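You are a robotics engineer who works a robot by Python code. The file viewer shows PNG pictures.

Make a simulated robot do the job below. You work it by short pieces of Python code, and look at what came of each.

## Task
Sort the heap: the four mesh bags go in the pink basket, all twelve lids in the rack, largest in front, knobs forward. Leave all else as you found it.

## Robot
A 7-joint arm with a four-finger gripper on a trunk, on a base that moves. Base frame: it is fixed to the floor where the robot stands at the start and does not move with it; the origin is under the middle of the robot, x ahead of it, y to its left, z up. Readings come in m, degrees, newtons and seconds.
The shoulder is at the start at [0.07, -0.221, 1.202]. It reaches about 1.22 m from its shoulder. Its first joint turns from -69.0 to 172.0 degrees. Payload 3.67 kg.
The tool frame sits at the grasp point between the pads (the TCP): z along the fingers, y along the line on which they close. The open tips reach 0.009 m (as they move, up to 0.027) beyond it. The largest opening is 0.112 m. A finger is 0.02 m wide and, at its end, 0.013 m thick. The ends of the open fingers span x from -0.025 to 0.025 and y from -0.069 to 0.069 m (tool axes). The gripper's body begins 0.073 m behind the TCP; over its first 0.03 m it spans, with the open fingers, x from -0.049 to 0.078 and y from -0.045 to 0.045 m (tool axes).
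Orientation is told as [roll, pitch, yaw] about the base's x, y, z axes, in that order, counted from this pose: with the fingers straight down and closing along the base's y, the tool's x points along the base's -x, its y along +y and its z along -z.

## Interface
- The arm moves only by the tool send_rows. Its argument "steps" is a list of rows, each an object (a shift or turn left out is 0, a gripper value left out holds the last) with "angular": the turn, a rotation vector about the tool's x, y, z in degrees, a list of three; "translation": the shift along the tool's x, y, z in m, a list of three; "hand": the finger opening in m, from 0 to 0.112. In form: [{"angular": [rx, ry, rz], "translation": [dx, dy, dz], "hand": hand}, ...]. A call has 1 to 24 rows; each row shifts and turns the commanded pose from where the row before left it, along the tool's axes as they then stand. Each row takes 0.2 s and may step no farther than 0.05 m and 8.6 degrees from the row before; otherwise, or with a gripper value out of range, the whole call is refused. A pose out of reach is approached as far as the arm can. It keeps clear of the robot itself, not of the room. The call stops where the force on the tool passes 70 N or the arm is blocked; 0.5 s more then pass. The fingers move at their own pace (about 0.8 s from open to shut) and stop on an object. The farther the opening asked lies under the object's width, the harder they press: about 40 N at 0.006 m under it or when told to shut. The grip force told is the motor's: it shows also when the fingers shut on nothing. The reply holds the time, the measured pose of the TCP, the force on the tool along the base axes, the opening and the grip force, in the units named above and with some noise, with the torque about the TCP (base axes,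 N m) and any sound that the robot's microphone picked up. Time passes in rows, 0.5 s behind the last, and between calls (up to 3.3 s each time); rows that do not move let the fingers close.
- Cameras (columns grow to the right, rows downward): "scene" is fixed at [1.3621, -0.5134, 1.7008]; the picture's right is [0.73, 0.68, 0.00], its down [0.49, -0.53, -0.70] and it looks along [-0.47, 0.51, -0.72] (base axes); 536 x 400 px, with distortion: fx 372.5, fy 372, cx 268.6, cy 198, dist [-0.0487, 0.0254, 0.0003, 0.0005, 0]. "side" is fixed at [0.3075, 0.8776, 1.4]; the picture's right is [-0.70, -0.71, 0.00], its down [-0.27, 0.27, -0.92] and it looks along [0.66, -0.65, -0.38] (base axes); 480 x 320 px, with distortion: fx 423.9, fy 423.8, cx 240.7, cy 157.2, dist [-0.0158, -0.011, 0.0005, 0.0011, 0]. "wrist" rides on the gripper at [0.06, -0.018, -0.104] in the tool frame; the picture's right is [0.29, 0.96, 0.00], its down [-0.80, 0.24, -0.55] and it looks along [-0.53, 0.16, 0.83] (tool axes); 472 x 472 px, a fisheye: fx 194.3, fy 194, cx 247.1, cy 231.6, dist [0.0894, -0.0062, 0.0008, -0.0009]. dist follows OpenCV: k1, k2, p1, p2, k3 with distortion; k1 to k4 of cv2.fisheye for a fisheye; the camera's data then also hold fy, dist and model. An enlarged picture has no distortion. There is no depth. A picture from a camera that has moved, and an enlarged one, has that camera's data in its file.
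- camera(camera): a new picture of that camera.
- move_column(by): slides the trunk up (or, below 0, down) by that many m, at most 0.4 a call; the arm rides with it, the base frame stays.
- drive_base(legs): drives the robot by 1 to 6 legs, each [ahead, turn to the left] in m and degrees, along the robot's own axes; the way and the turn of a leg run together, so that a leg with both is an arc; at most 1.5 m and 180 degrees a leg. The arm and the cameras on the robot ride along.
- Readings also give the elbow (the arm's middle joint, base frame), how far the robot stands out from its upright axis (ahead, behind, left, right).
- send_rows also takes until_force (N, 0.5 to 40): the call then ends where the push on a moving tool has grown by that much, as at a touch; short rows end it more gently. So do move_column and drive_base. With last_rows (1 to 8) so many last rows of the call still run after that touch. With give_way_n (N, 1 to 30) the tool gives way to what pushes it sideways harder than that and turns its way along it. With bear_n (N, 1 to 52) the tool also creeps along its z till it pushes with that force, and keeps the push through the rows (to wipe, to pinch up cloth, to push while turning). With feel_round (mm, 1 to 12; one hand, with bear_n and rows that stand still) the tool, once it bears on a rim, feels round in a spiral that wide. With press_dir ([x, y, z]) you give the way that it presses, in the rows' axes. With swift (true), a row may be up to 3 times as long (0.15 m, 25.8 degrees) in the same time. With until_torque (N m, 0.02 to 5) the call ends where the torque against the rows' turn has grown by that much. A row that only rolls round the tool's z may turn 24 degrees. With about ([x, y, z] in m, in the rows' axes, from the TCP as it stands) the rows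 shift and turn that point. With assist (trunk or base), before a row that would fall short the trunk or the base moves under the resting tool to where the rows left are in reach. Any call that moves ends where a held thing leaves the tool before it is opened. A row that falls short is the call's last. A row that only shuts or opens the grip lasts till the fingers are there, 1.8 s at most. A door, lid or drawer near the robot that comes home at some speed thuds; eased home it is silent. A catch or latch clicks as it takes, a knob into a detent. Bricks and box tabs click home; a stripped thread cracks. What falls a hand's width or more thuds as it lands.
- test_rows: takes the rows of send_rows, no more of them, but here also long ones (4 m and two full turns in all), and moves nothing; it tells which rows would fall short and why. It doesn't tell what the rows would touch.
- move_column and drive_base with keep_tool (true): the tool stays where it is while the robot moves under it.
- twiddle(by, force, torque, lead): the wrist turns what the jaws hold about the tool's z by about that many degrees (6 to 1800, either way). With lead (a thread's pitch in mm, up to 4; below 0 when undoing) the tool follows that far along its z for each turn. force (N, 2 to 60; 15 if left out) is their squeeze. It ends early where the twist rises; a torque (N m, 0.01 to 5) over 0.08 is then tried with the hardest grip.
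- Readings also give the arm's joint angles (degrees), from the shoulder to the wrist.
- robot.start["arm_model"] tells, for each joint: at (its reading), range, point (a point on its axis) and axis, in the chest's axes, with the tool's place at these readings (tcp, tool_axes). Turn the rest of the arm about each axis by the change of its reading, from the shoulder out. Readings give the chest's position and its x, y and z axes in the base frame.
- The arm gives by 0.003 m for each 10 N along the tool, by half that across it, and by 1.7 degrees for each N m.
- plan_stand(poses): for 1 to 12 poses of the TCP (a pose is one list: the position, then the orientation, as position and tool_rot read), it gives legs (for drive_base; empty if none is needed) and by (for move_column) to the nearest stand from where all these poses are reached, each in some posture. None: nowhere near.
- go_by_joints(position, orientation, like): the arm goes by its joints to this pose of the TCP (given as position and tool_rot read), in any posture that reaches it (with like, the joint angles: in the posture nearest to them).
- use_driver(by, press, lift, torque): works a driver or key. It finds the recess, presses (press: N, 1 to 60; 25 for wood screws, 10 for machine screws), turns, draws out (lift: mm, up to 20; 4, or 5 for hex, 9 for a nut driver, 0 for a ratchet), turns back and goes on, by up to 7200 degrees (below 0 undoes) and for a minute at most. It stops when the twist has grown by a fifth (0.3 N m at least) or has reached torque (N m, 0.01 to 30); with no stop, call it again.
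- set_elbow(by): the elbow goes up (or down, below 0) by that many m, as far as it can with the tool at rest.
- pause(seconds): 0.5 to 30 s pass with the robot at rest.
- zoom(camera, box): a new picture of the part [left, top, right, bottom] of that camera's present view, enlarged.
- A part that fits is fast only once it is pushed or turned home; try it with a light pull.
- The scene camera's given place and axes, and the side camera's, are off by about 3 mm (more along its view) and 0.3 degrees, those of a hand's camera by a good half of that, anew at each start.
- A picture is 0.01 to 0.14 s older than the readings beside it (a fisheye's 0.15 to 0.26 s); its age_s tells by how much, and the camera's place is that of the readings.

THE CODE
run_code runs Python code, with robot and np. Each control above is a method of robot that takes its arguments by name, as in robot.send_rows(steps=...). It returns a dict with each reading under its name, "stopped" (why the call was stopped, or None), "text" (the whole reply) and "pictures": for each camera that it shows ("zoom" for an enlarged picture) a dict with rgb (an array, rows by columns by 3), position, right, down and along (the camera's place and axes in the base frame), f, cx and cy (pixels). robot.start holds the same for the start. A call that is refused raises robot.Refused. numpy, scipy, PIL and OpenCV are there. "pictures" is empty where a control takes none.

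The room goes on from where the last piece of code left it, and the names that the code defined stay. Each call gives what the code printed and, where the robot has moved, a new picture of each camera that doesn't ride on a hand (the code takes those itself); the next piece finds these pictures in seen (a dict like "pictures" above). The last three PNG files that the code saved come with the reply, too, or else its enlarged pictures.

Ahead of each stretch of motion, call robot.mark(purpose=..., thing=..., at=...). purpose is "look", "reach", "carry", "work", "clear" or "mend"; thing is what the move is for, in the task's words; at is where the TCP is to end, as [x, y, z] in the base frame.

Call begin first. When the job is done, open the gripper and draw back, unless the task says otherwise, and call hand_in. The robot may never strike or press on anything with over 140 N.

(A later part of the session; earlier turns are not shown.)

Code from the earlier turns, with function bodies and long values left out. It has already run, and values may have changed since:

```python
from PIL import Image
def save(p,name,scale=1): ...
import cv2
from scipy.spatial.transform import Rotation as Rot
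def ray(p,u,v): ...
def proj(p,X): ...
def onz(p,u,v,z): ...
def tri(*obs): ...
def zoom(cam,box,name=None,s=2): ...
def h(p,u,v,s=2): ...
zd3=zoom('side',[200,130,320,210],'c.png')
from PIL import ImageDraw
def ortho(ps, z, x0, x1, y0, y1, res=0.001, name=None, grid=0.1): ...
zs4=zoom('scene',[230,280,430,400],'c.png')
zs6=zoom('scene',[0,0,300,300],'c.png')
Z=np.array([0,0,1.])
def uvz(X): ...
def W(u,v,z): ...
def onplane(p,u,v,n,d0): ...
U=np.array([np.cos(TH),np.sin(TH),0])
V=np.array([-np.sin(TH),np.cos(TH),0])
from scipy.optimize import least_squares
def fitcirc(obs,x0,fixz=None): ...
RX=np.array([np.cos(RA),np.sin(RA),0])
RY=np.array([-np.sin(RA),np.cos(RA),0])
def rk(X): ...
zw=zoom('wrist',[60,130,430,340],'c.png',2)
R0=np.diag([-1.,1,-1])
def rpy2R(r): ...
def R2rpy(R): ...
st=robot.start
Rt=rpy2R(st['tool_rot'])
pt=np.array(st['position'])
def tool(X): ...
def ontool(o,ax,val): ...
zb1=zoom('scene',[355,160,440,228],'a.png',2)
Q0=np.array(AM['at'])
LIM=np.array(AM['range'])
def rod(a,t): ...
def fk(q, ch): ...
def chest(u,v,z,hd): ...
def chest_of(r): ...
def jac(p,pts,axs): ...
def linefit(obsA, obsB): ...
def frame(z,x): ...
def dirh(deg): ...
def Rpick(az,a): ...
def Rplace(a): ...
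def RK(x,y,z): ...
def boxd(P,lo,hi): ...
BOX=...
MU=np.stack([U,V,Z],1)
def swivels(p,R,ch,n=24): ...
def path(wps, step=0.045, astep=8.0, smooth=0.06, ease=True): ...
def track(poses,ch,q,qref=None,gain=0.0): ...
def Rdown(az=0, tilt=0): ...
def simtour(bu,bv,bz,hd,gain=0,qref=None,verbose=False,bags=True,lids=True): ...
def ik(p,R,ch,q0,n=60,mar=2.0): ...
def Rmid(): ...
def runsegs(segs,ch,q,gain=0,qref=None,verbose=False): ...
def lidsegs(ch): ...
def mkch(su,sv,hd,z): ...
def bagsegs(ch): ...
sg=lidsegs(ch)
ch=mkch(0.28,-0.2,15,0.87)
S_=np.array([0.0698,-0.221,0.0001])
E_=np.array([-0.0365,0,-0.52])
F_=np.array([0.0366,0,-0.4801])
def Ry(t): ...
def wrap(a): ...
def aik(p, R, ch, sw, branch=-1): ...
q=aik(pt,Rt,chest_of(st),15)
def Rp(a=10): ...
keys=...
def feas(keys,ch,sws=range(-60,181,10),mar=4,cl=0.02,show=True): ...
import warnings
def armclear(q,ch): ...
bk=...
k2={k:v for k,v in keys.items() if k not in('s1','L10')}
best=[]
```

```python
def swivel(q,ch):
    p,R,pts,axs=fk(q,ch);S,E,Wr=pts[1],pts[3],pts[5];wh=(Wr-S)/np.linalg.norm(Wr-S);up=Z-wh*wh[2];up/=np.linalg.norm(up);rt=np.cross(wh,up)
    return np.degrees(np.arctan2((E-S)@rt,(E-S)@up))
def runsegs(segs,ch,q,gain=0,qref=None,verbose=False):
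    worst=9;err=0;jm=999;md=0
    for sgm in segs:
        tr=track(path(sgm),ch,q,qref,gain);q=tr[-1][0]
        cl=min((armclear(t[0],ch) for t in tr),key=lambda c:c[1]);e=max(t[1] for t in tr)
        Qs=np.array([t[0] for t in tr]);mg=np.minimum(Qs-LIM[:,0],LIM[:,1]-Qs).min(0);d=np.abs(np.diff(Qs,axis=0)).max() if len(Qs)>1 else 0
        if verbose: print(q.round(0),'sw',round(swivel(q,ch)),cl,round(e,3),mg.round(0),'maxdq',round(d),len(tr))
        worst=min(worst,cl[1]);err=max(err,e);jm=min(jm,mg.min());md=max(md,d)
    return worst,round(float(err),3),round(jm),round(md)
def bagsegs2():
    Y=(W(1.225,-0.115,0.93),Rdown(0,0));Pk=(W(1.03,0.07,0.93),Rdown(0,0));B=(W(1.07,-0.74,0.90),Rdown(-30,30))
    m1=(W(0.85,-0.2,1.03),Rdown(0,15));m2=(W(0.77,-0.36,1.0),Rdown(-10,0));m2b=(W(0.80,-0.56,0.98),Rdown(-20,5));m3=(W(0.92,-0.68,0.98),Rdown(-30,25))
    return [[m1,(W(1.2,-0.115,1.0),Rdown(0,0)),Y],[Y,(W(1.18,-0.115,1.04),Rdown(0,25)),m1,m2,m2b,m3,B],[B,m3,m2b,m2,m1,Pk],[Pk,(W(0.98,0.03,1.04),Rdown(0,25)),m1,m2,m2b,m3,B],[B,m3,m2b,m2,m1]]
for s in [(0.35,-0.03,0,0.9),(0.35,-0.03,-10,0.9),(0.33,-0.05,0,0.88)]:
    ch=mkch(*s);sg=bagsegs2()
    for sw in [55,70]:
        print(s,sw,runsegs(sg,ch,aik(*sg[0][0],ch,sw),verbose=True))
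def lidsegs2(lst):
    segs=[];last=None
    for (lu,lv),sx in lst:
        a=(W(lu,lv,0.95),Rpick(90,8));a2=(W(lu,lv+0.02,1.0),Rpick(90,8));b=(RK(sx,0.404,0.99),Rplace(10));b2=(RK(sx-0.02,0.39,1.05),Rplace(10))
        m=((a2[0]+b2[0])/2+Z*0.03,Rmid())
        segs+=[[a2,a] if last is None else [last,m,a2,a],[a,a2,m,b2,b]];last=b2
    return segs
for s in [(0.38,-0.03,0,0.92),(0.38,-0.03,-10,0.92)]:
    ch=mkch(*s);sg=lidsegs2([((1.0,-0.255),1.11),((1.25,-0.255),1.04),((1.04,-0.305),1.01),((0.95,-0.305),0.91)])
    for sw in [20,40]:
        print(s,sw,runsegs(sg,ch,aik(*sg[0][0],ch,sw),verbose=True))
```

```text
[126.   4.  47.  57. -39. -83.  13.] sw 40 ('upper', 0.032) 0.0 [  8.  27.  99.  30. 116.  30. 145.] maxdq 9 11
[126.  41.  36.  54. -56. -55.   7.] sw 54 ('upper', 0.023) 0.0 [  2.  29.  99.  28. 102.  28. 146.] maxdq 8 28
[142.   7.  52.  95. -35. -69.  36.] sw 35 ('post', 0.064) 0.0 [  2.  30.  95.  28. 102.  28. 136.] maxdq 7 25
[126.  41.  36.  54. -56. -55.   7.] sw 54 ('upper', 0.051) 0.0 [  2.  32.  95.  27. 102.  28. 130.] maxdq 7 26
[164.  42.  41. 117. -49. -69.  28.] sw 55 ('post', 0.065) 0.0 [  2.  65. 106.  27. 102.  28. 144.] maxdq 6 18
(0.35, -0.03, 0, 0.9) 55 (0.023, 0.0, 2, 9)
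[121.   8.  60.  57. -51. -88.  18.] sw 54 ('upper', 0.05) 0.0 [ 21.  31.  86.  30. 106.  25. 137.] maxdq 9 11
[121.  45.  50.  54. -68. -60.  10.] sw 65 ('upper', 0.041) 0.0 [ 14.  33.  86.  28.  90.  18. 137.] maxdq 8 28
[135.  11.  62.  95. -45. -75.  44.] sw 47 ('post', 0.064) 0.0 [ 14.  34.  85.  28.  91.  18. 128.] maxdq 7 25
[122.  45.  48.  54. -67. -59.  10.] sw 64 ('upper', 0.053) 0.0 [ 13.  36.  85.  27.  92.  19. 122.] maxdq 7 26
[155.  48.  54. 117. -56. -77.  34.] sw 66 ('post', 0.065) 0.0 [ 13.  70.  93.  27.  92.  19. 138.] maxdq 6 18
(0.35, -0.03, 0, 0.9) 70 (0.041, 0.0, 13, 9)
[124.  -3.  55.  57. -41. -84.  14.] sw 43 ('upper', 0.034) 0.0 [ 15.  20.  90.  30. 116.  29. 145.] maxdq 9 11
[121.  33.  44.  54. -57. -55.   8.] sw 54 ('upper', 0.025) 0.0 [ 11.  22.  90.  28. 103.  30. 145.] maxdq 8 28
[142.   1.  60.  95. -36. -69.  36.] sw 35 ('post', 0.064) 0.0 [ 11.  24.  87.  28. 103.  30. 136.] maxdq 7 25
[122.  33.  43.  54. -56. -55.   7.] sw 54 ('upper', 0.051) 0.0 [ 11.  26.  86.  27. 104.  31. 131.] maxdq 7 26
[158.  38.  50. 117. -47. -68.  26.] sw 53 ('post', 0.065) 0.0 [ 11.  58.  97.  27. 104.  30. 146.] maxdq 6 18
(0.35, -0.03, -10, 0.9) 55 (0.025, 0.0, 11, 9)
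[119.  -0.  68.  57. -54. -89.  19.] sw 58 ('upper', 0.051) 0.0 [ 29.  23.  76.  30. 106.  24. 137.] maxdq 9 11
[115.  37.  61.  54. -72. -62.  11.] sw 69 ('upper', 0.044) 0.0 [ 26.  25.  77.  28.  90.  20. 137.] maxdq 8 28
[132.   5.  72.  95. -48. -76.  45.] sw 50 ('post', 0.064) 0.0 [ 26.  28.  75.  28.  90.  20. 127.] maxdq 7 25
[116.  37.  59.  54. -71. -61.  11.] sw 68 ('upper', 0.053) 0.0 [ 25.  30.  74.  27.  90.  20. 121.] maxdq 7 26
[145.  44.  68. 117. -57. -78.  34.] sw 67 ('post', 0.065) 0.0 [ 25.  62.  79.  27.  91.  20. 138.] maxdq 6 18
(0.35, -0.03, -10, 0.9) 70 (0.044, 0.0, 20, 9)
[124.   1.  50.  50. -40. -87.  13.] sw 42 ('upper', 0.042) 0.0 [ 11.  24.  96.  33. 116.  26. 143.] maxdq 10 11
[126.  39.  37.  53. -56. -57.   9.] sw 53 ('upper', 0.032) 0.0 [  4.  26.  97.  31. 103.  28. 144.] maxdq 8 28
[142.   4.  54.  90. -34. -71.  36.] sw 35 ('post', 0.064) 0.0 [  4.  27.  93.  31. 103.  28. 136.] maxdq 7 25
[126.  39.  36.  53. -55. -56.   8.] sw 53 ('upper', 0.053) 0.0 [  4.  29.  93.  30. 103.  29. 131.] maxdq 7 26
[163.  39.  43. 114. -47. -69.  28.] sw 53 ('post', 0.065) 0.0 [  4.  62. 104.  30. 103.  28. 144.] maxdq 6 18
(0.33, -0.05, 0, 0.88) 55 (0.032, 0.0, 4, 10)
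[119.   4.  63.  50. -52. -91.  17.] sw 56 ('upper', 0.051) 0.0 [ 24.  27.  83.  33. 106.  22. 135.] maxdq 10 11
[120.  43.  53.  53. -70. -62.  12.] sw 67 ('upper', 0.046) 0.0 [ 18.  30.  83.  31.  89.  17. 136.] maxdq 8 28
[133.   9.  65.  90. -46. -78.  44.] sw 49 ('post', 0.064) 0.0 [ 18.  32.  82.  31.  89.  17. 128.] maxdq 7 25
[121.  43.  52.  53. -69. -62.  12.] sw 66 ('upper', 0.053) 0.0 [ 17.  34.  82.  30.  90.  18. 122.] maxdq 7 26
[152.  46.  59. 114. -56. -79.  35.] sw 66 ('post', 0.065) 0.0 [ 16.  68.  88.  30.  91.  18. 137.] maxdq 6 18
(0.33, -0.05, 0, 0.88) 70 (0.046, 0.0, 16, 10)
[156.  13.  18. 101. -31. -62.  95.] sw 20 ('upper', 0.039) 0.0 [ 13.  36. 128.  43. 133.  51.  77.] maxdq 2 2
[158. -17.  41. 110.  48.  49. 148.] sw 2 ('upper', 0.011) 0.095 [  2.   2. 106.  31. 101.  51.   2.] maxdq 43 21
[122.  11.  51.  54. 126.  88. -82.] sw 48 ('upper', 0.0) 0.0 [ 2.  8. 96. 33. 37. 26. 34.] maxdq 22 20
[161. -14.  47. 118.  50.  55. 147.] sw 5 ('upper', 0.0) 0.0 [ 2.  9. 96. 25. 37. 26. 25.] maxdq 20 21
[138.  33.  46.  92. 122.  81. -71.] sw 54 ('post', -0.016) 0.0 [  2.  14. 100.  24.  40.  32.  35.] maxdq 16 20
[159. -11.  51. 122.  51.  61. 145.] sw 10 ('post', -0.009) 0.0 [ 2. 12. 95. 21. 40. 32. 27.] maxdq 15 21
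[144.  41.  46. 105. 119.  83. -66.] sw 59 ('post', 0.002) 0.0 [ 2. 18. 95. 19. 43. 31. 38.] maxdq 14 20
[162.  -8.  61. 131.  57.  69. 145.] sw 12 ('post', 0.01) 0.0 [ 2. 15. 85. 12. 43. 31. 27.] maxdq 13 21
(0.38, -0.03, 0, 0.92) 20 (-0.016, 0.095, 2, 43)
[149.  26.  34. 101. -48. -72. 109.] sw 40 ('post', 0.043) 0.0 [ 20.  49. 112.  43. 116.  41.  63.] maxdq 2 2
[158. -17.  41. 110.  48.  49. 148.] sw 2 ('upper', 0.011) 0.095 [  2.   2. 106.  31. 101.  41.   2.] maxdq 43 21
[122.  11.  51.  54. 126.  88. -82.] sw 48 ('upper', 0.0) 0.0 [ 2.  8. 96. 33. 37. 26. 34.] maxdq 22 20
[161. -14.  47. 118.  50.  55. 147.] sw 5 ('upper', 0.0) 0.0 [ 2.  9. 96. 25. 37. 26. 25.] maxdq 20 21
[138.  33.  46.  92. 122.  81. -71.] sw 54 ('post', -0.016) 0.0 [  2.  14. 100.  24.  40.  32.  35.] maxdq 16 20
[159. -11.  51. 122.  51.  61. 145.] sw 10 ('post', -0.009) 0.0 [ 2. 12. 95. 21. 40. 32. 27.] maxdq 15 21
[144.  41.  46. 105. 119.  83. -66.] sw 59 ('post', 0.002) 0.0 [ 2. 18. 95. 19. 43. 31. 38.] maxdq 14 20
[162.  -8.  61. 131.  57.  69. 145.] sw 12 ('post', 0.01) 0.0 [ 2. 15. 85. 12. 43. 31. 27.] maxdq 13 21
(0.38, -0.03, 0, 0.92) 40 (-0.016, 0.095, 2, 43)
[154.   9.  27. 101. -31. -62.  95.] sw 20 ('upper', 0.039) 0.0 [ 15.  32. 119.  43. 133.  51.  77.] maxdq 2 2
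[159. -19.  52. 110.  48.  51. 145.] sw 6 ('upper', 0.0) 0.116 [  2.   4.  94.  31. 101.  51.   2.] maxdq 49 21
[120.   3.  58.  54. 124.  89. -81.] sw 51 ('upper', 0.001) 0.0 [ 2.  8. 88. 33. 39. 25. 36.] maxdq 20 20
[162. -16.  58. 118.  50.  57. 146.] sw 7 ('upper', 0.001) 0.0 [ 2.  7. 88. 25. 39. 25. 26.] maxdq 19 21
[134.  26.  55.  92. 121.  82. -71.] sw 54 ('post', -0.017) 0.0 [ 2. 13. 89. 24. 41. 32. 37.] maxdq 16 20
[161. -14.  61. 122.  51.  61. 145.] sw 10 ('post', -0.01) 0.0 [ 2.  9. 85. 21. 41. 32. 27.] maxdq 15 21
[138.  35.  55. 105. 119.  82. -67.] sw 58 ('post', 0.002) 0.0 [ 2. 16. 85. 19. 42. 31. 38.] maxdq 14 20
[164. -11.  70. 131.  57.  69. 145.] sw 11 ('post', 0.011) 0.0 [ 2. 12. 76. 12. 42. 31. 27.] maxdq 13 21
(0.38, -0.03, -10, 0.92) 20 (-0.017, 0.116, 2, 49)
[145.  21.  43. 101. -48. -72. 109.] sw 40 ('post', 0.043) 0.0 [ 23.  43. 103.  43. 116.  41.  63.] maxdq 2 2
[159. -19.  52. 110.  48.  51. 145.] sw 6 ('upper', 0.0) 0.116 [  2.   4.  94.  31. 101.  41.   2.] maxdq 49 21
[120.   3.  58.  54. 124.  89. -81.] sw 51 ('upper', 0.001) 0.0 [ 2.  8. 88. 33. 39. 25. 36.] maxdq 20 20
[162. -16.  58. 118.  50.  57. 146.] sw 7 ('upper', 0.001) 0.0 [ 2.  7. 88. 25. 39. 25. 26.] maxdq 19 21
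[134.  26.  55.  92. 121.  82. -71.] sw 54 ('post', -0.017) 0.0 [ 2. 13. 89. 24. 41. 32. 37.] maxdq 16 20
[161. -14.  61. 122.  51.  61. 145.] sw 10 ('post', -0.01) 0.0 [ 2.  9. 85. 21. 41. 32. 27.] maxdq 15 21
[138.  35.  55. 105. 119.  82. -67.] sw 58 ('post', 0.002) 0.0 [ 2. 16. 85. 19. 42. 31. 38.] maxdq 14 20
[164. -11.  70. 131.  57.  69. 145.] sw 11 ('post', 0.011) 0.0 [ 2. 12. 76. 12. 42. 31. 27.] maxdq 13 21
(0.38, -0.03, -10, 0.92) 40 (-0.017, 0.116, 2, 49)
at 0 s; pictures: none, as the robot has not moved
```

```python
def vline(obs):
    A=[];b=[]
    for o in obs:
        p,d=ray(*o);n=np.cross(d,Z);n/=np.linalg.norm(n);A.append([n@U,n@V]);b.append(n@p)
    return np.linalg.lstsq(np.array(A),np.array(b),rcond=None)[0]
print('front right corner',vline([h(zs6,762,300),h(zs6,752,600),h(zd3,860,100),h(zd3,834,560)]))
print('back left corner',vline([h(zs6,863,250),h(zs6,836,480),h(zd3,688,60),h(zd3,680,280)]))
w0=robot.start['pictures']['wrist']
print('foot',[uvz(onz(*h(zw,*q),0.0)) for q in [(510,404),(540,402)]])
print('table corner',uvz(onz(*h(zs4,215,545),0.735)))
BOX['post']=([0.893,-0.475,0],[0.945,-0.355,2.2]);BOX['side']=([0.9,-0.475,0.0],[1.42,-0.368,2.2])
def bagsegs2():
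    Y=(W(1.225,-0.115,0.93),Rdown(0,0));Pk=(W(1.03,0.07,0.93),Rdown(0,0));B=(W(1.08,-0.76,0.85),Rdown(-40,35))
    m1=(W(0.85,-0.2,1.03),Rdown(0,15));m2=(W(0.77,-0.36,1.0),Rdown(-10,0));m2b=(W(0.79,-0.58,0.98),Rdown(-25,10));m3=(W(0.98,-0.72,0.97),Rdown(-40,30))
    return [[m1,(W(1.2,-0.115,1.0),Rdown(0,0)),Y],[Y,(W(1.18,-0.115,1.04),Rdown(0,25)),m1,m2,m2b,m3,B],[B,m3,m2b,m2,m1,Pk],[Pk,(W(0.98,0.03,1.04),Rdown(0,25)),m1,m2,m2b,m3,B],[B,m3,m2b,m2,m1]]
for s in [(0.33,0.02,0,0.9),(0.34,0.0,-5,0.9)]:
    ch=mkch(*s);sg=bagsegs2();print(ch[0])
    for sw in [55,70]:
        print(s,sw,runsegs(sg,ch,aik(*sg[0][0],ch,sw),verbose=True))
```

```text
front right corner [ 0.9149 -0.5191]
back left corner [ 0.9419 -0.3757]
foot [array([ 0.9012, -0.485 ,  0.    ]), array([ 0.9032, -0.3682,  0.    ])]
table corner [ 0.9444 -0.644   0.735 ]
[0.2285 0.3632 0.9   ]
[123.   4.  44.  49. -38. -85.   7.] sw 39 ('upper', 0.036) 0.0 [  8.  27. 102.  34. 116.  28. 151.] maxdq 9 11
[116.  36.  32.  40. -50. -48.  10.] sw 45 ('upper', 0.028) 0.0 [  2.  29. 102.  33. 107.  32. 152.] maxdq 9 29
[143.   8.  48.  92. -34. -69.  30.] sw 33 ('post', 0.057) 0.0 [  2.  31.  99.  32. 107.  31. 142.] maxdq 6 26
[117.  36.  32.  40. -50. -48.  10.] sw 44 ('post', 0.049) 0.0 [  2.  32. 100.  31. 108.  32. 137.] maxdq 6 28
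[165.  41.  34. 113. -47. -68.  20.] sw 53 ('post', 0.056) 0.0 [  2.  60. 113.  31. 107.  32. 152.] maxdq 6 19
(0.33, 0.02, 0, 0.9) 55 (0.028, 0.0, 2, 9)
[119.   7.  57.  49. -50. -89.  11.] sw 52 ('upper', 0.05) 0.0 [ 20.  30.  89.  34. 106.  24. 143.] maxdq 9 11
[113.  40.  47.  40. -65. -52.  14.] sw 58 ('upper', 0.043) 0.0 [ 14.  33.  89.  33.  94.  20. 144.] maxdq 9 29
[135.  13.  58.  92. -45. -75.  38.] sw 46 ('post', 0.066) 0.0 [ 13.  36.  89.  32.  94.  20. 134.] maxdq 6 26
[113.  39.  46.  40. -64. -52.  13.] sw 57 ('upper', 0.053) 0.0 [ 12.  38.  89.  31.  95.  21. 128.] maxdq 6 28
[155.  49.  50. 113. -56. -77.  27.] sw 67 ('post', 0.065) 0.0 [ 12.  64.  97.  31.  95.  21. 145.] maxdq 6 19
(0.33, 0.02, 0, 0.9) 70 (0.043, 0.0, 12, 9)
[0.2648 0.3536 0.9   ]
[124.   0.  49.  53. -39. -84.  10.] sw 41 ('upper', 0.035) 0.0 [ 12.  23.  97.  32. 116.  29. 149.] maxdq 9 11
[118.  34.  35.  48. -56. -47.  16.] sw 47 ('upper', 0.027) 0.0 [  6.  26.  97.  31. 105.  31. 149.] maxdq 8 29
[142.   4.  53.  94. -34. -69.  33.] sw 34 ('post', 0.067) 0.0 [  7.  27.  94.  30. 105.  31. 139.] maxdq 5 26
[118.  34.  35.  48. -56. -47.  16.] sw 46 ('upper', 0.052) 0.0 [  6.  29.  93.  29. 106.  32. 135.] maxdq 6 28
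[162.  39.  42. 115. -47. -67.  22.] sw 53 ('post', 0.066) 0.0 [  6.  58. 105.  29. 106.  32. 150.] maxdq 5 19
(0.34, 0.0, -5, 0.9) 55 (0.027, 0.0, 6, 9)
[119.   4.  62.  53. -52. -89.  15.] sw 55 ('upper', 0.051) 0.0 [ 25.  27.  83.  32. 106.  24. 141.] maxdq 9 11
[113.  38.  52.  48. -72. -52.  19.] sw 62 ('upper', 0.043) 0.0 [ 20.  29.  83.  31.  90.  20. 141.] maxdq 8 29
[134.   9.  65.  94. -46. -75.  41.] sw 48 ('post', 0.067) 0.0 [ 20.  32.  82.  30.  90.  20. 131.] maxdq 5 26
[114.  38.  50.  48. -71. -52.  19.] sw 61 ('upper', 0.053) 0.0 [ 19.  35.  82.  29.  91.  21. 125.] maxdq 5 28
[150.  47.  58. 115. -57. -77.  30.] sw 67 ('post', 0.066) 0.0 [ 18.  63.  89.  29.  92.  21. 142.] maxdq 5 19
(0.34, 0.0, -5, 0.9) 70 (0.043, 0.0, 18, 9)
at 0 s; pictures: none, as the robot has not moved
```

```python
BOX['post']=([0.893,-0.50,0],[0.945,-0.355,2.2]);BOX['side']=([0.9,-0.49,0.0],[1.42,-0.368,2.2])
def legs_end(legs,x=0,y=0,hd=0):
    tr=[]
    for a,t in legs:
        for i in range(50):
            hd+=t/100;x+=a/50*np.cos(np.radians(hd));y+=a/50*np.sin(np.radians(hd));hd+=t/100;tr.append((x,y,hd))
    return np.array(tr)
chB=mkch(0.335,-0.015,-3,0.9);print(chB[0])
s=least_squares(lambda v:legs_end([[0,80],[v[0],0],[v[1],-83]],-0.003,0.002,0.2)[-1,:2]-chB[0][:2],[0.1,0.4]);legs=[[0,80],[round(s.x[0],3),0],[round(s.x[1],3),-83]];print(legs)
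pw,Rw=W(0.76,-0.19,1.0),Rdown(0,0)
qw=aik(pw,Rw,chB,68);print(qw)
rel=chB[1].T@(pw-chB[0]);print(rel)
tr=legs_end(legs);print('max u of tcp',max(uvz(np.array([x,y,0])+rod(Z,np.radians(hh))@rel)[0] for x,y,hh in tr))
LOG=[]
def rep(r,tag=''):
    global cur
    cur=r;LOG.append(r if 'pictures' not in r else {k:v for k,v in r.items() if k!='pictures'})
    ch=chest_of(r);q=np.array(r['joint angles'])
    print(tag,'stop:',r['stopped'],'uvz',uvz(r['position']),'xyz',r['position'],'rot',r['tool_rot'],'F',r['force'],'M',r.get('moment'),'w',r['gripper_width'],'gf',r['gripper_force'])
    print('    q',q,'sw',round(swivel(q,ch)),armclear(q,ch),'chest',r['chest position'],r['robot x, y, heading'],[ (k,r[k]) for k in r if 'sound' in k or 'heard' in k])
robot.mark(purpose='reach',thing='mesh bag',at=[0.586,-0.358,0.82])
r=robot.move_column(by=-0.3);rep(r)
ch=chest_of(r);p1,R1,_,_=fk(qw,ch)
robot.mark(purpose='reach',thing='mesh bag',at=p1.tolist())
r=robot.go_by_joints(position=p1.tolist(),orientation=R2rpy(R1).tolist(),like=qw.tolist());rep(r);print(r['text'])
```

```text
[0.2579 0.3359 0.9   ]
[[0, 80], [np.float64(0.147), 0], [np.float64(0.33), -83]]
[151.8321  49.6133  57.3104 120.4718 -49.4762 -88.7201  33.9227]
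[ 0.5291 -0.2     0.1   ]
max u of tcp 0.8009485649294625
 stop: None uvz [ 0.4089 -0.5531  0.8201] xyz [0.5863, -0.3597, 0.8201] rot [0.0, 0.0, 0.2] F [-0.9, 0.2, 0.1] M [-0.04, -0.01, 0.01] w 0.112 gf 0.2
    q [164.9  18.6  -5.5 121.8 -24.2 -43.2   7.5] sw 17 ('post', 0.432) chest [-0.0003, -0.0003, 0.9054] [-0.0029, 0.0017, 0.2] []
 stop: None uvz [ 0.4154 -0.384   1.0063] xyz [0.529, -0.2004, 1.0063] rot [0.1, 0.2, 25.1] F [-0.1, 0.0, -0.5] M [-0.01, 0.0, 0.0] w 0.112 gf 0.0
    q [150.3  50.1  59.7 120.2 -49.9 -90.1  34.7] sw 69 ('post', 0.423) chest [-0.0005, -0.0017, 0.9003] [-0.0029, 0.0017, 0.2] []
t: 7.4
position: [0.529, -0.2004, 1.0063]
tool_rot: [0.1, 0.2, 25.1]
force: [-0.1, 0.0, -0.5]
moment: [-0.01, 0.0, 0.0]
gripper_width: 0.112
gripper_force: 0.0
joint angles: [150.3, 50.1, 59.7, 120.2, -49.9, -90.1, 34.7]
elbow: [0.264, -0.601, 1.2024]
trunk travel left (down, up): [-0.35, 0.49]
robot x, y, heading: [-0.0029, 0.0017, 0.2]
stands out: [0.584, 0.28, 0.3, 0.692]
chest position: [-0.0005, -0.0017, 0.9003]
chest axes: [[1.0, 0.0, -0.0001], [0.0, 1.0, 0.0004], [0.0001, -0.0004, 1.0]]
at 7 s; pictures: scene, side
```

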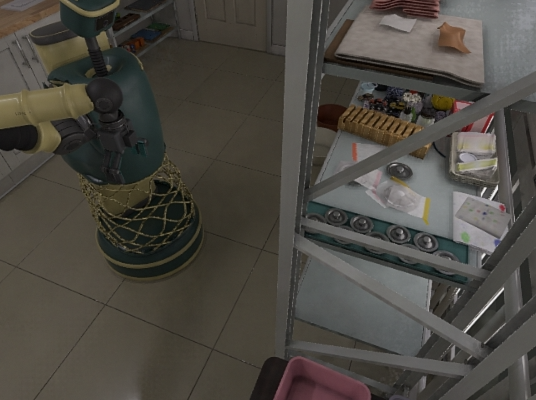

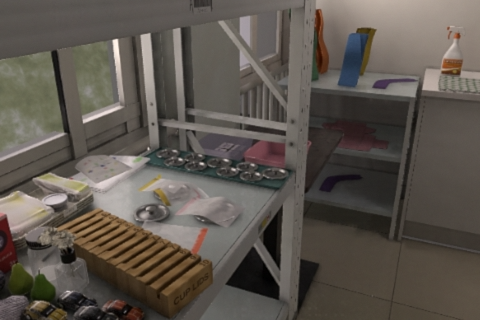

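```python
CAL=[]
def snap(tag):
    d={'tag':tag,'r':{k:v for k,v in cur.items() if k!='pictures'},'wrist':robot.camera(camera='wrist')['pictures']['wrist']};CAL.append(d);return d
d0=snap('tuck');d0['sz']=zoom('scene',[80,95,180,190])
robot.mark(purpose='reach',thing='mesh bag',at=pw.tolist())
r=robot.drive_base(legs=[[0,80],[0.147,0],[0.33,-83]]);rep(r)
d1=snap('stand');save(d1['wrist'],'a.png',2);save(d0['sz'],'b.png',2)
for n,q in [('band L',(916,452)),('band L in',(865,438)),('band R',(880,700)),('band R in',(826,672)),('flat R',(645,618)),('flat L',(830,430)),('flat mid',(770,520)),('rim',(742,460))]: print(n,uvz(onz(*h(zb1,*q),0.903)))
```

```text
stop: None uvz [ 0.7602 -0.1932  1.0046] xyz [0.7772, 0.1056, 1.0046] rot [0.1, -0.1, 22.2] F [-0.2, 0.6, 0.3] M [0.03, 0.0, 0.01] w 0.112 gf 0.1
    q [150.4  50.2  59.5 120.2 -49.8 -89.9  34.5] sw 70 ('upper', 0.128) chest [0.2597, 0.3334, 0.9023] [0.26, 0.3337, -3.0] []
band L [ 1.2487 -0.0935  0.903 ]
band L in [ 1.236 -0.093  0.903]
band R [ 1.2466 -0.1848  0.903 ]
band R in [ 1.2334 -0.1801  0.903 ]
flat R [ 1.1897 -0.1777  0.903 ]
flat L [ 1.2272 -0.0932  0.903 ]
flat mid [ 1.2157 -0.1319  0.903 ]
rim [ 1.2069 -0.1126  0.903 ]
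at 16 s; pictures: scene, side, a.png, b.png
```

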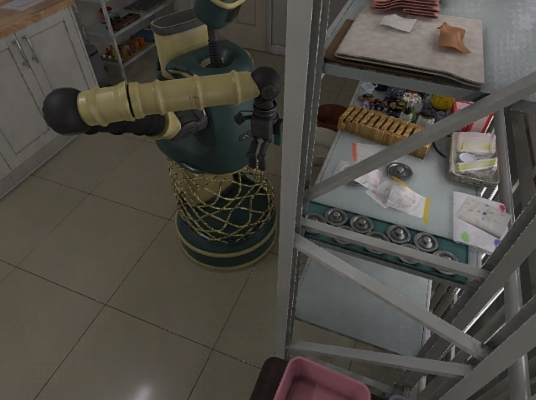

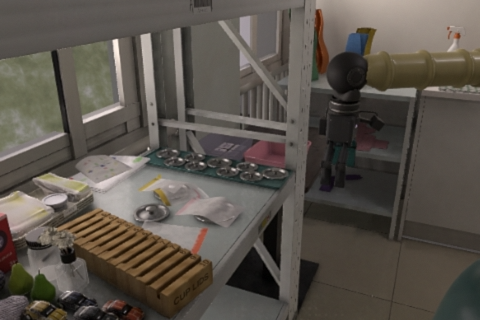

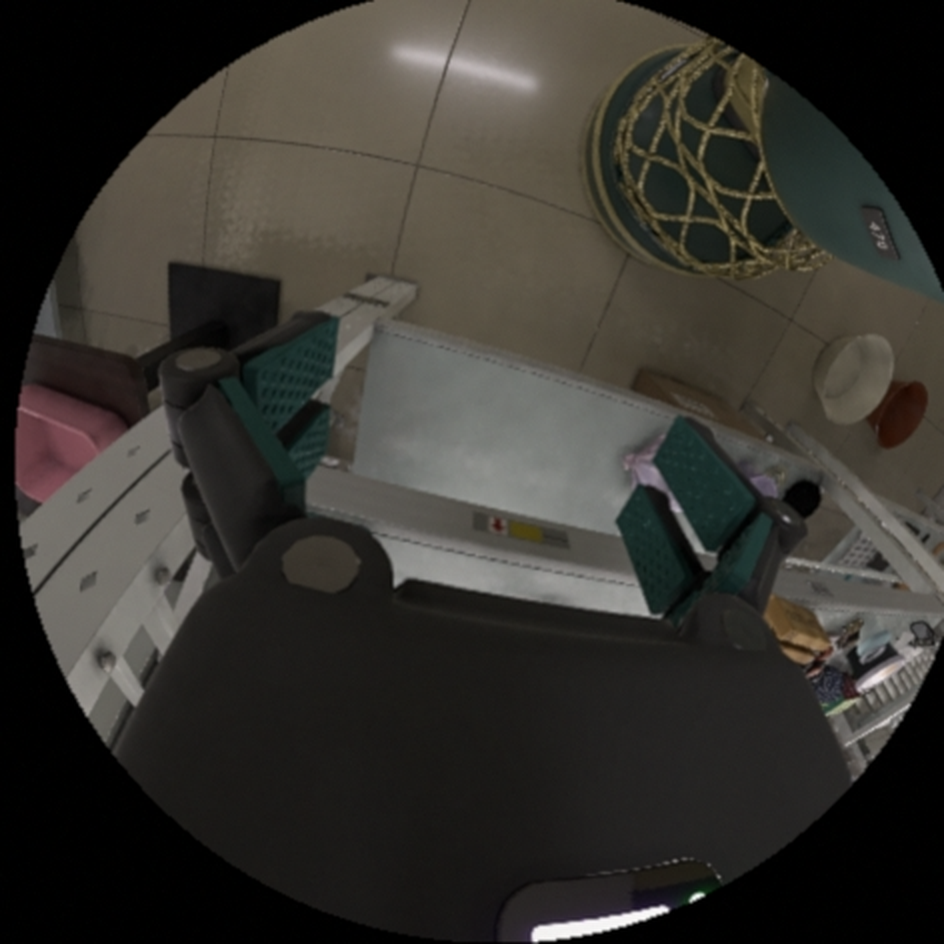

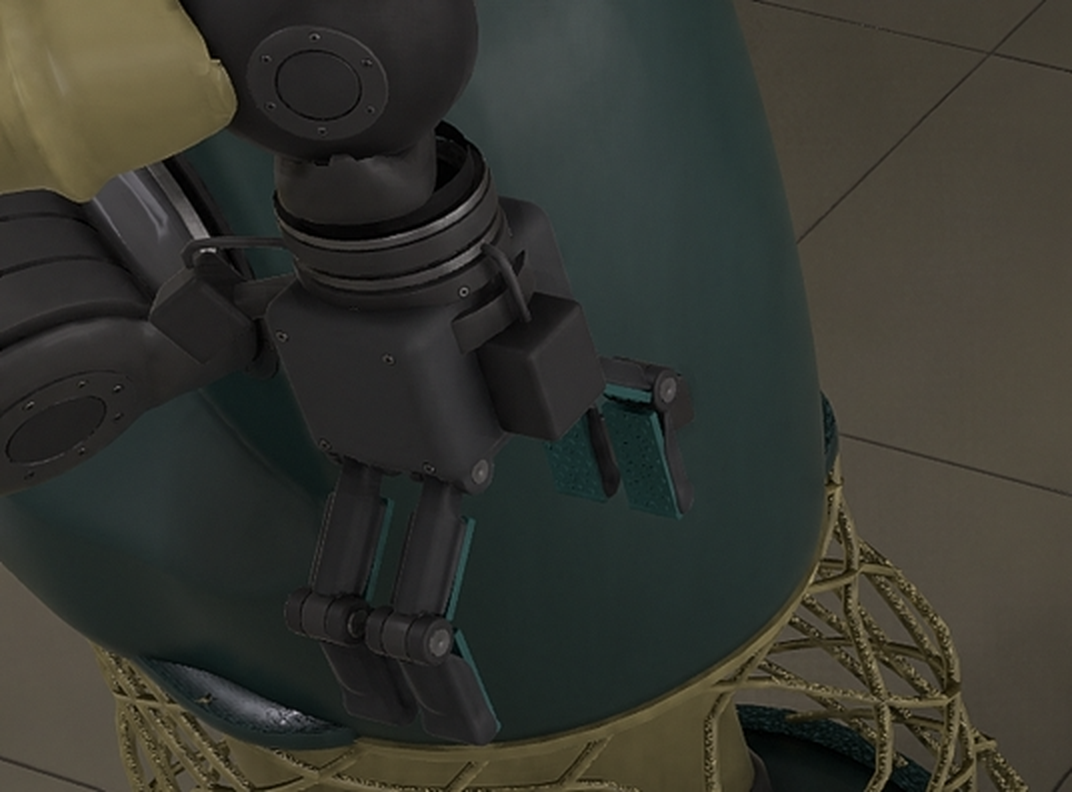

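```python
d1['sz']=zoom('scene',[225,105,305,175],'a.png');d1['dz']=zoom('side',[300,90,400,200],'b.png')
def T_of(r): return np.array(r['position']),rpy2R(r['tool_rot'])
p,R=T_of(cur)
for nm,pt_ in [('kn +x+y',[0.027,0.068,-0.042]),('kn +x-y',[0.027,-0.068,-0.042]),('kn -x+y',[-0.027,0.068,-0.042]),('kn -x-y',[-0.027,-0.068,-0.042]),('b+x+y',[0.027,0.028,-0.079]),('b-x-y',[-0.027,-0.028,-0.079]),('ball',[0,0,-0.2215])]:
    X=p+R@pt_;print(nm,proj(d1['sz'],X)*2+.5,proj(d1['dz'],X)*2+.5)
wp=d1['wrist']
for q in [(22,545),(150,420),(35,600),(170,452),(95,720),(160,575)]:print(q,uvz(onplane(*h(wp,*q),U,0.903)))
```

```text
kn +x+y [[544.7857 267.9203]] [[459.2707 447.2083]]
kn +x-y [[346.1067 573.5327]] [[520.9164 323.0352]]
kn -x+y [[736.3237 310.2117]] [[309.7314 423.4152]]
kn -x-y [[551.7649 623.5526]] [[387.2476 304.371 ]]
b+x+y [[487.1817 233.7804]] [[489.2171 313.8538]]
b-x-y [[609.8098 405.6881]] [[374.1835 248.3899]]
ball [[ 542.2676 -206.3731]] [[466.7407 -96.8026]]
(22, 545) [ 0.903  -0.4591  1.0163]
(150, 420) [ 0.903  -0.4693  0.8591]
(35, 600) [ 0.903  -0.4177  1.0435]
(170, 452) [ 0.903  -0.4211  0.8913]
(95, 720) [ 0.903  -0.3413  1.0846]
(160, 575) [ 0.903  -0.3543  0.9962]
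at 16 s; pictures: a.png, b.png
```

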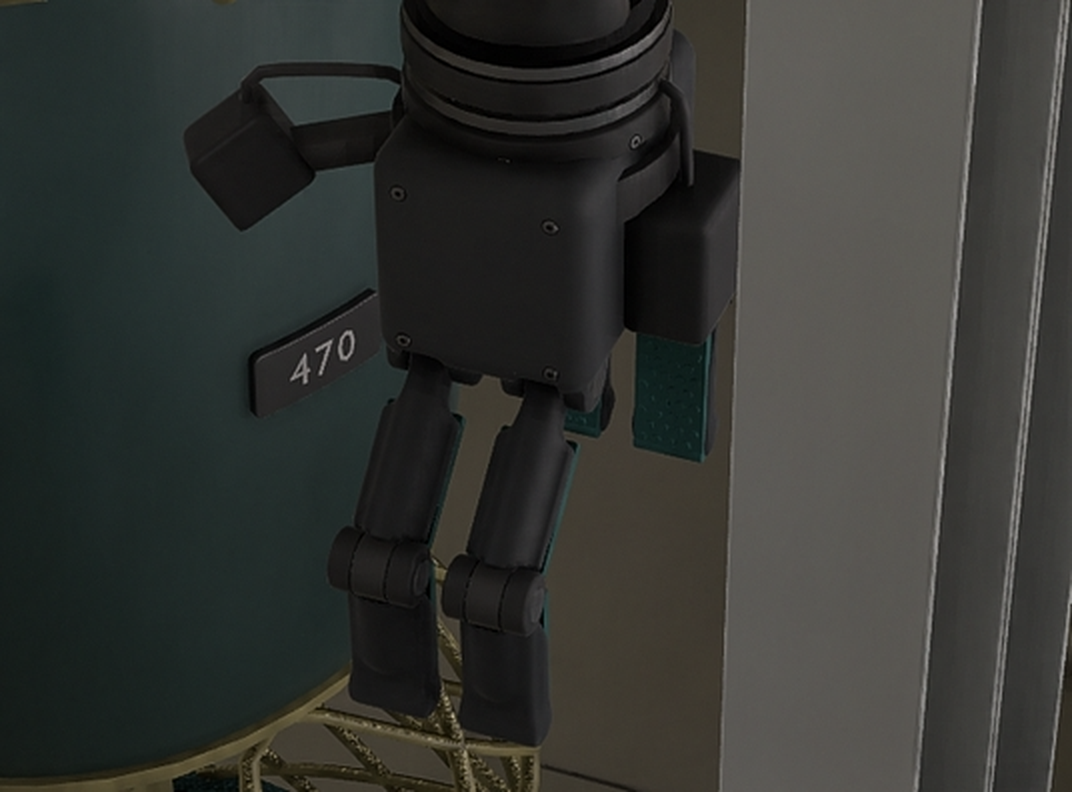

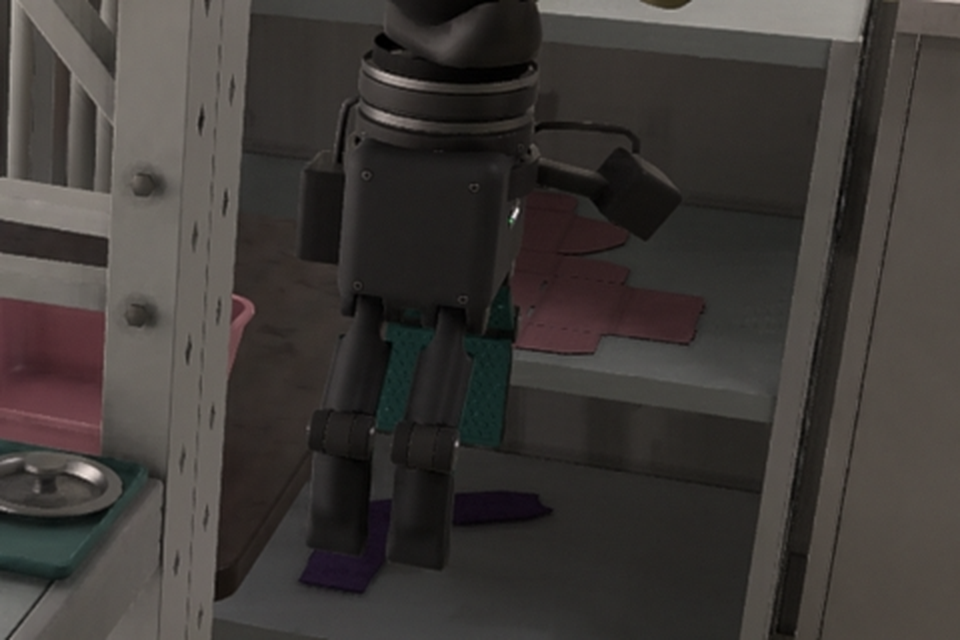

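```python
def rows_from(p,R,poses,hands=None):
    rows=[]
    for i,w in enumerate(poses):
        row={'translation':(R.T@(w[0]-p)).round(6).tolist(),'angular':np.degrees(Rot.from_matrix(R.T@w[1]).as_rotvec()).round(4).tolist()}
        if hands is not None:
            hv=hands(w[2]) if callable(hands) else hands
            if hv is not None: row['hand']=float(hv)
        rows.append(row);p,R=w[0],w[1]
    return rows
def go(wps,hand=None,dry=False,minclear=0.01,step=0.047,astep=8.2,smooth=0.06,**kw):
    p,R=T_of(cur);poses=path([(p,R)]+wps,step=step,astep=astep,smooth=smooth);ch=chest_of(cur)
    tr=track(poses,ch,np.array(cur['joint angles']));cl=min((armclear(t[0],ch) for t in tr),key=lambda c:c[1])
    rows=rows_from(p,R,poses,hand)
    print('  plan',len(rows),'rows; pred q',tr[-1][0].round(0),'sw',round(swivel(tr[-1][0],ch)),cl,'err',round(max(t[1] for t in tr),4))
    if dry:
        print('  test:',robot.test_rows(steps=rows[:24])['text']);return poses
    assert cl[1]>minclear and len(rows)<=24
    r=robot.send_rows(steps=rows,**kw);rep(r)
    print('    miss',(np.array(r['position'])-wps[-1][0]).round(4),np.degrees(Rot.from_matrix(rpy2R(r['tool_rot'])@wps[-1][1].T).as_rotvec()).round(2))
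    return r
tY=W(1.237,-0.137,0.975)
robot.mark(purpose='reach',thing='mesh bag',at=tY.tolist())
wps=[(W(1.0,-0.14,1.0),Rdown(0,0)),(W(1.2,-0.137,0.995),Rdown(0,0)),(tY,Rdown(0,0))]
go(wps,dry=True)
r=go(wps,hand=0.06)
d2=snap('overY');save(d2['wrist'],'a.png',2)
d2['dz']=zoom('side',[100,100,220,215],'b.png');d2['sz']=zoom('scene',[370,140,470,230],'c.png')
```

```text
plan 12 rows; pred q [119.   2.  61.  44. -51. -94.  11.] sw 54 ('upper', 0.06) err 0.0001
  test: every row is in reach
  plan 12 rows; pred q [119.   2.  61.  44. -51. -94.  11.] sw 54 ('upper', 0.06) err 0.0001
 stop: None uvz [ 1.2354 -0.1378  0.9737] xyz [1.1971, 0.335, 0.9737] rot [0.2, 0.2, 22.1] F [0.0, 0.2, -0.3] M [0.0, -0.01, 0.03] w 0.06 gf 0.0
    q [119.3   1.4  60.2  43.3 -49.5 -93.9  10.2] sw 53 ('upper', 0.094) chest [0.2597, 0.3335, 0.9021] [0.2599, 0.3337, -3.1] []
    miss [-0.0011 -0.0014 -0.0013] [0.11 0.26 0.1 ]
at 19 s; pictures: scene, side, a.png, b.png, c.png
```

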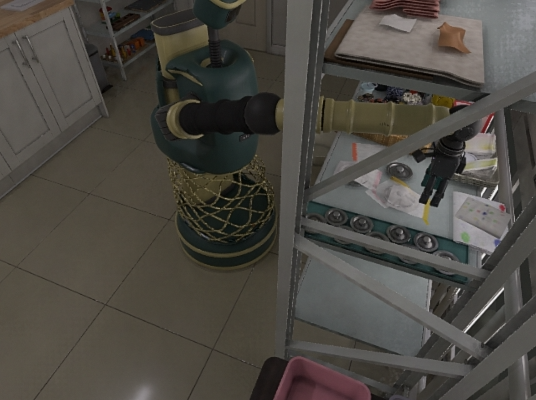

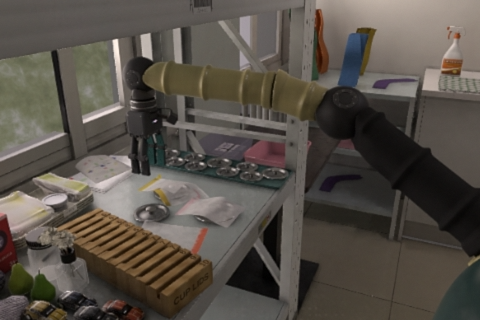

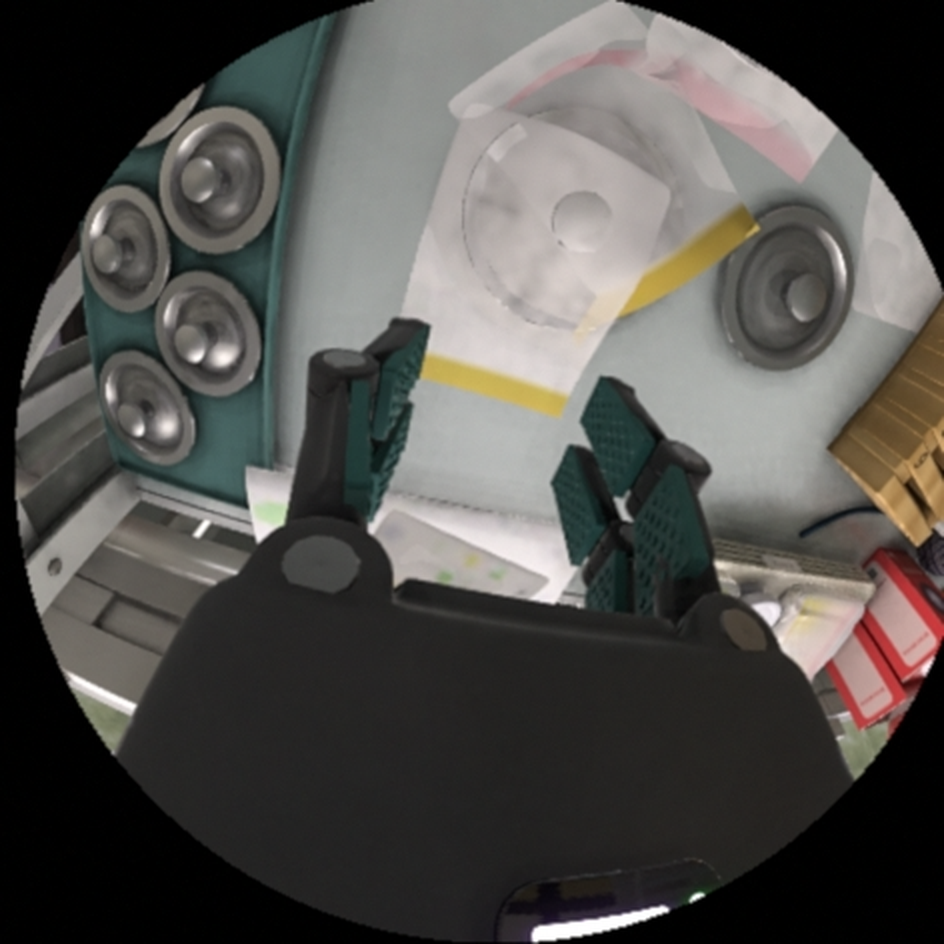

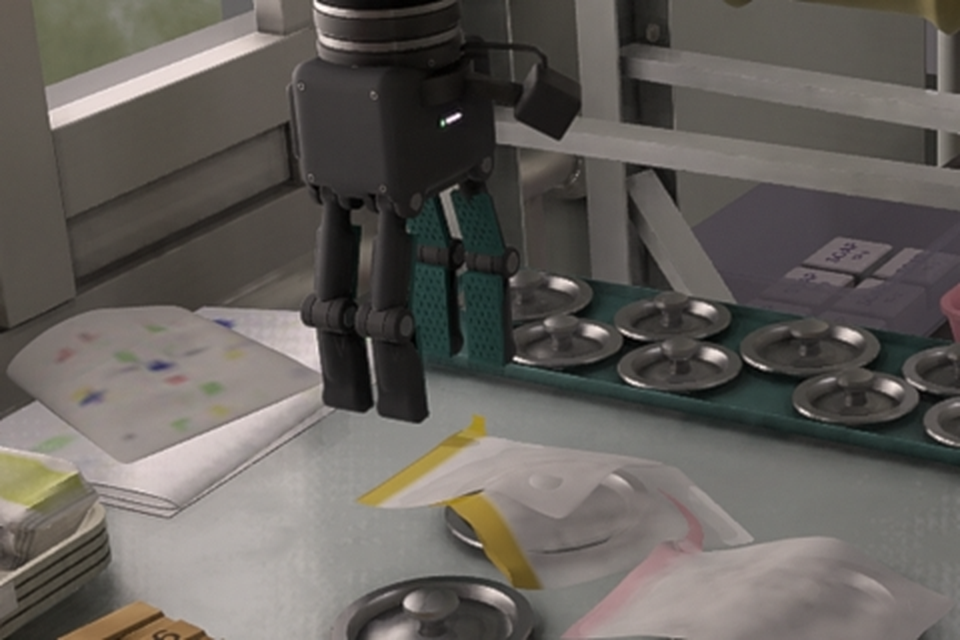

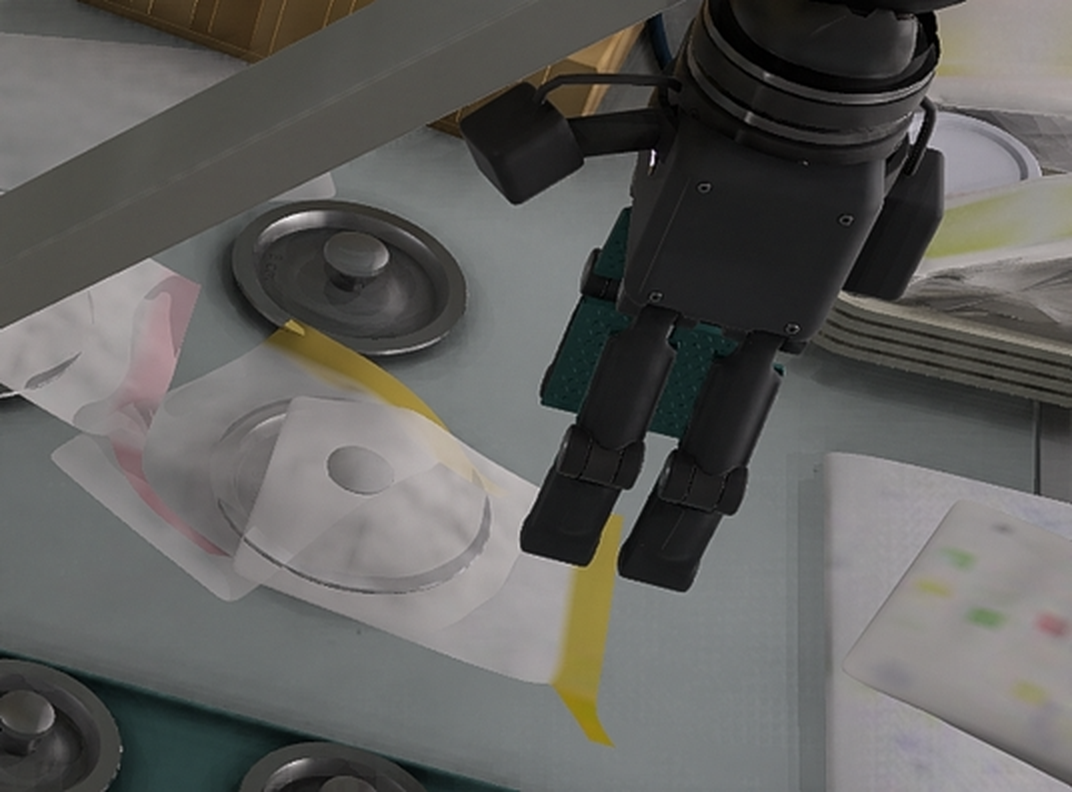

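```python
def orthoU(ps,z,u0,u1,v0,v1,res=0.0004,name=None,grid=0.05,marks=(),A=None,B=None):
    A=U if A is None else A;B=V if B is None else B
    us=np.arange(u1,u0,-res);vs=np.arange(v1,v0,-res);Vv,Uu=np.meshgrid(vs,us)
    P=Uu.ravel()[:,None]*A+Vv.ravel()[:,None]*B+Z*z;out=np.zeros(Uu.shape+(3,),np.uint8)
    for p in ps:
        uv=proj(p,P).astype(np.float32);u=uv[:,0].reshape(Uu.shape);v=uv[:,1].reshape(Uu.shape)
        im=cv2.remap(p['rgb'],u,v,cv2.INTER_CUBIC);H,Wd=p['rgb'].shape[:2]
        m=(u>=0)&(u<Wd-1)&(v>=0)&(v<H-1)&(((P-p['position'])@p['along']).reshape(Uu.shape)>0);out[m]=im[m]
    im=Image.fromarray(out);d=ImageDraw.Draw(im)
    if grid:
        for x in np.arange(np.ceil(u0/grid)*grid,u1,grid): d.line([(0,(u1-x)/res),(im.width,(u1-x)/res)],fill=(0,200,255));d.text((2,(u1-x)/res),'%.2f'%x,fill=(255,255,0))
        for y in np.arange(np.ceil(v0/grid)*grid,v1,grid): d.line([((v1-y)/res,0),((v1-y)/res,im.height)],fill=(0,200,255));d.text(((v1-y)/res+2,2),'%.2f'%y,fill=(255,255,0))
    for poly in marks: d.line([((v1-np.array(X)@B)/res,(u1-np.array(X)@A)/res) for X in poly],fill=(255,0,0))
    if name: im.save(name)
    return im
def foot(p,R,w,tip=0.026):
    o=[]
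    for sx in (1,-1):
        for sy in (1,-1):
            o.append([p+R@np.array([sx*a,sy*(w/2+b),tip]) for a,b in [(0.005,0),(0.025,0),(0.025,0.013),(0.005,0.013),(0.005,0)]])
    return o
d2['wz1']=zoom('wrist',[30,30,170,240],'b.png');d2['wz2']=zoom('wrist',[200,30,440,220],'c.png')
orthoU([d2['wrist']],0.902,0.98,1.36,-0.36,0.06,name='a.png',marks=foot(W(1.237,-0.137,0.93),Rdown(0,0),0.06))
```

```text
at 19 s; pictures: b.png, c.png, a.png
```

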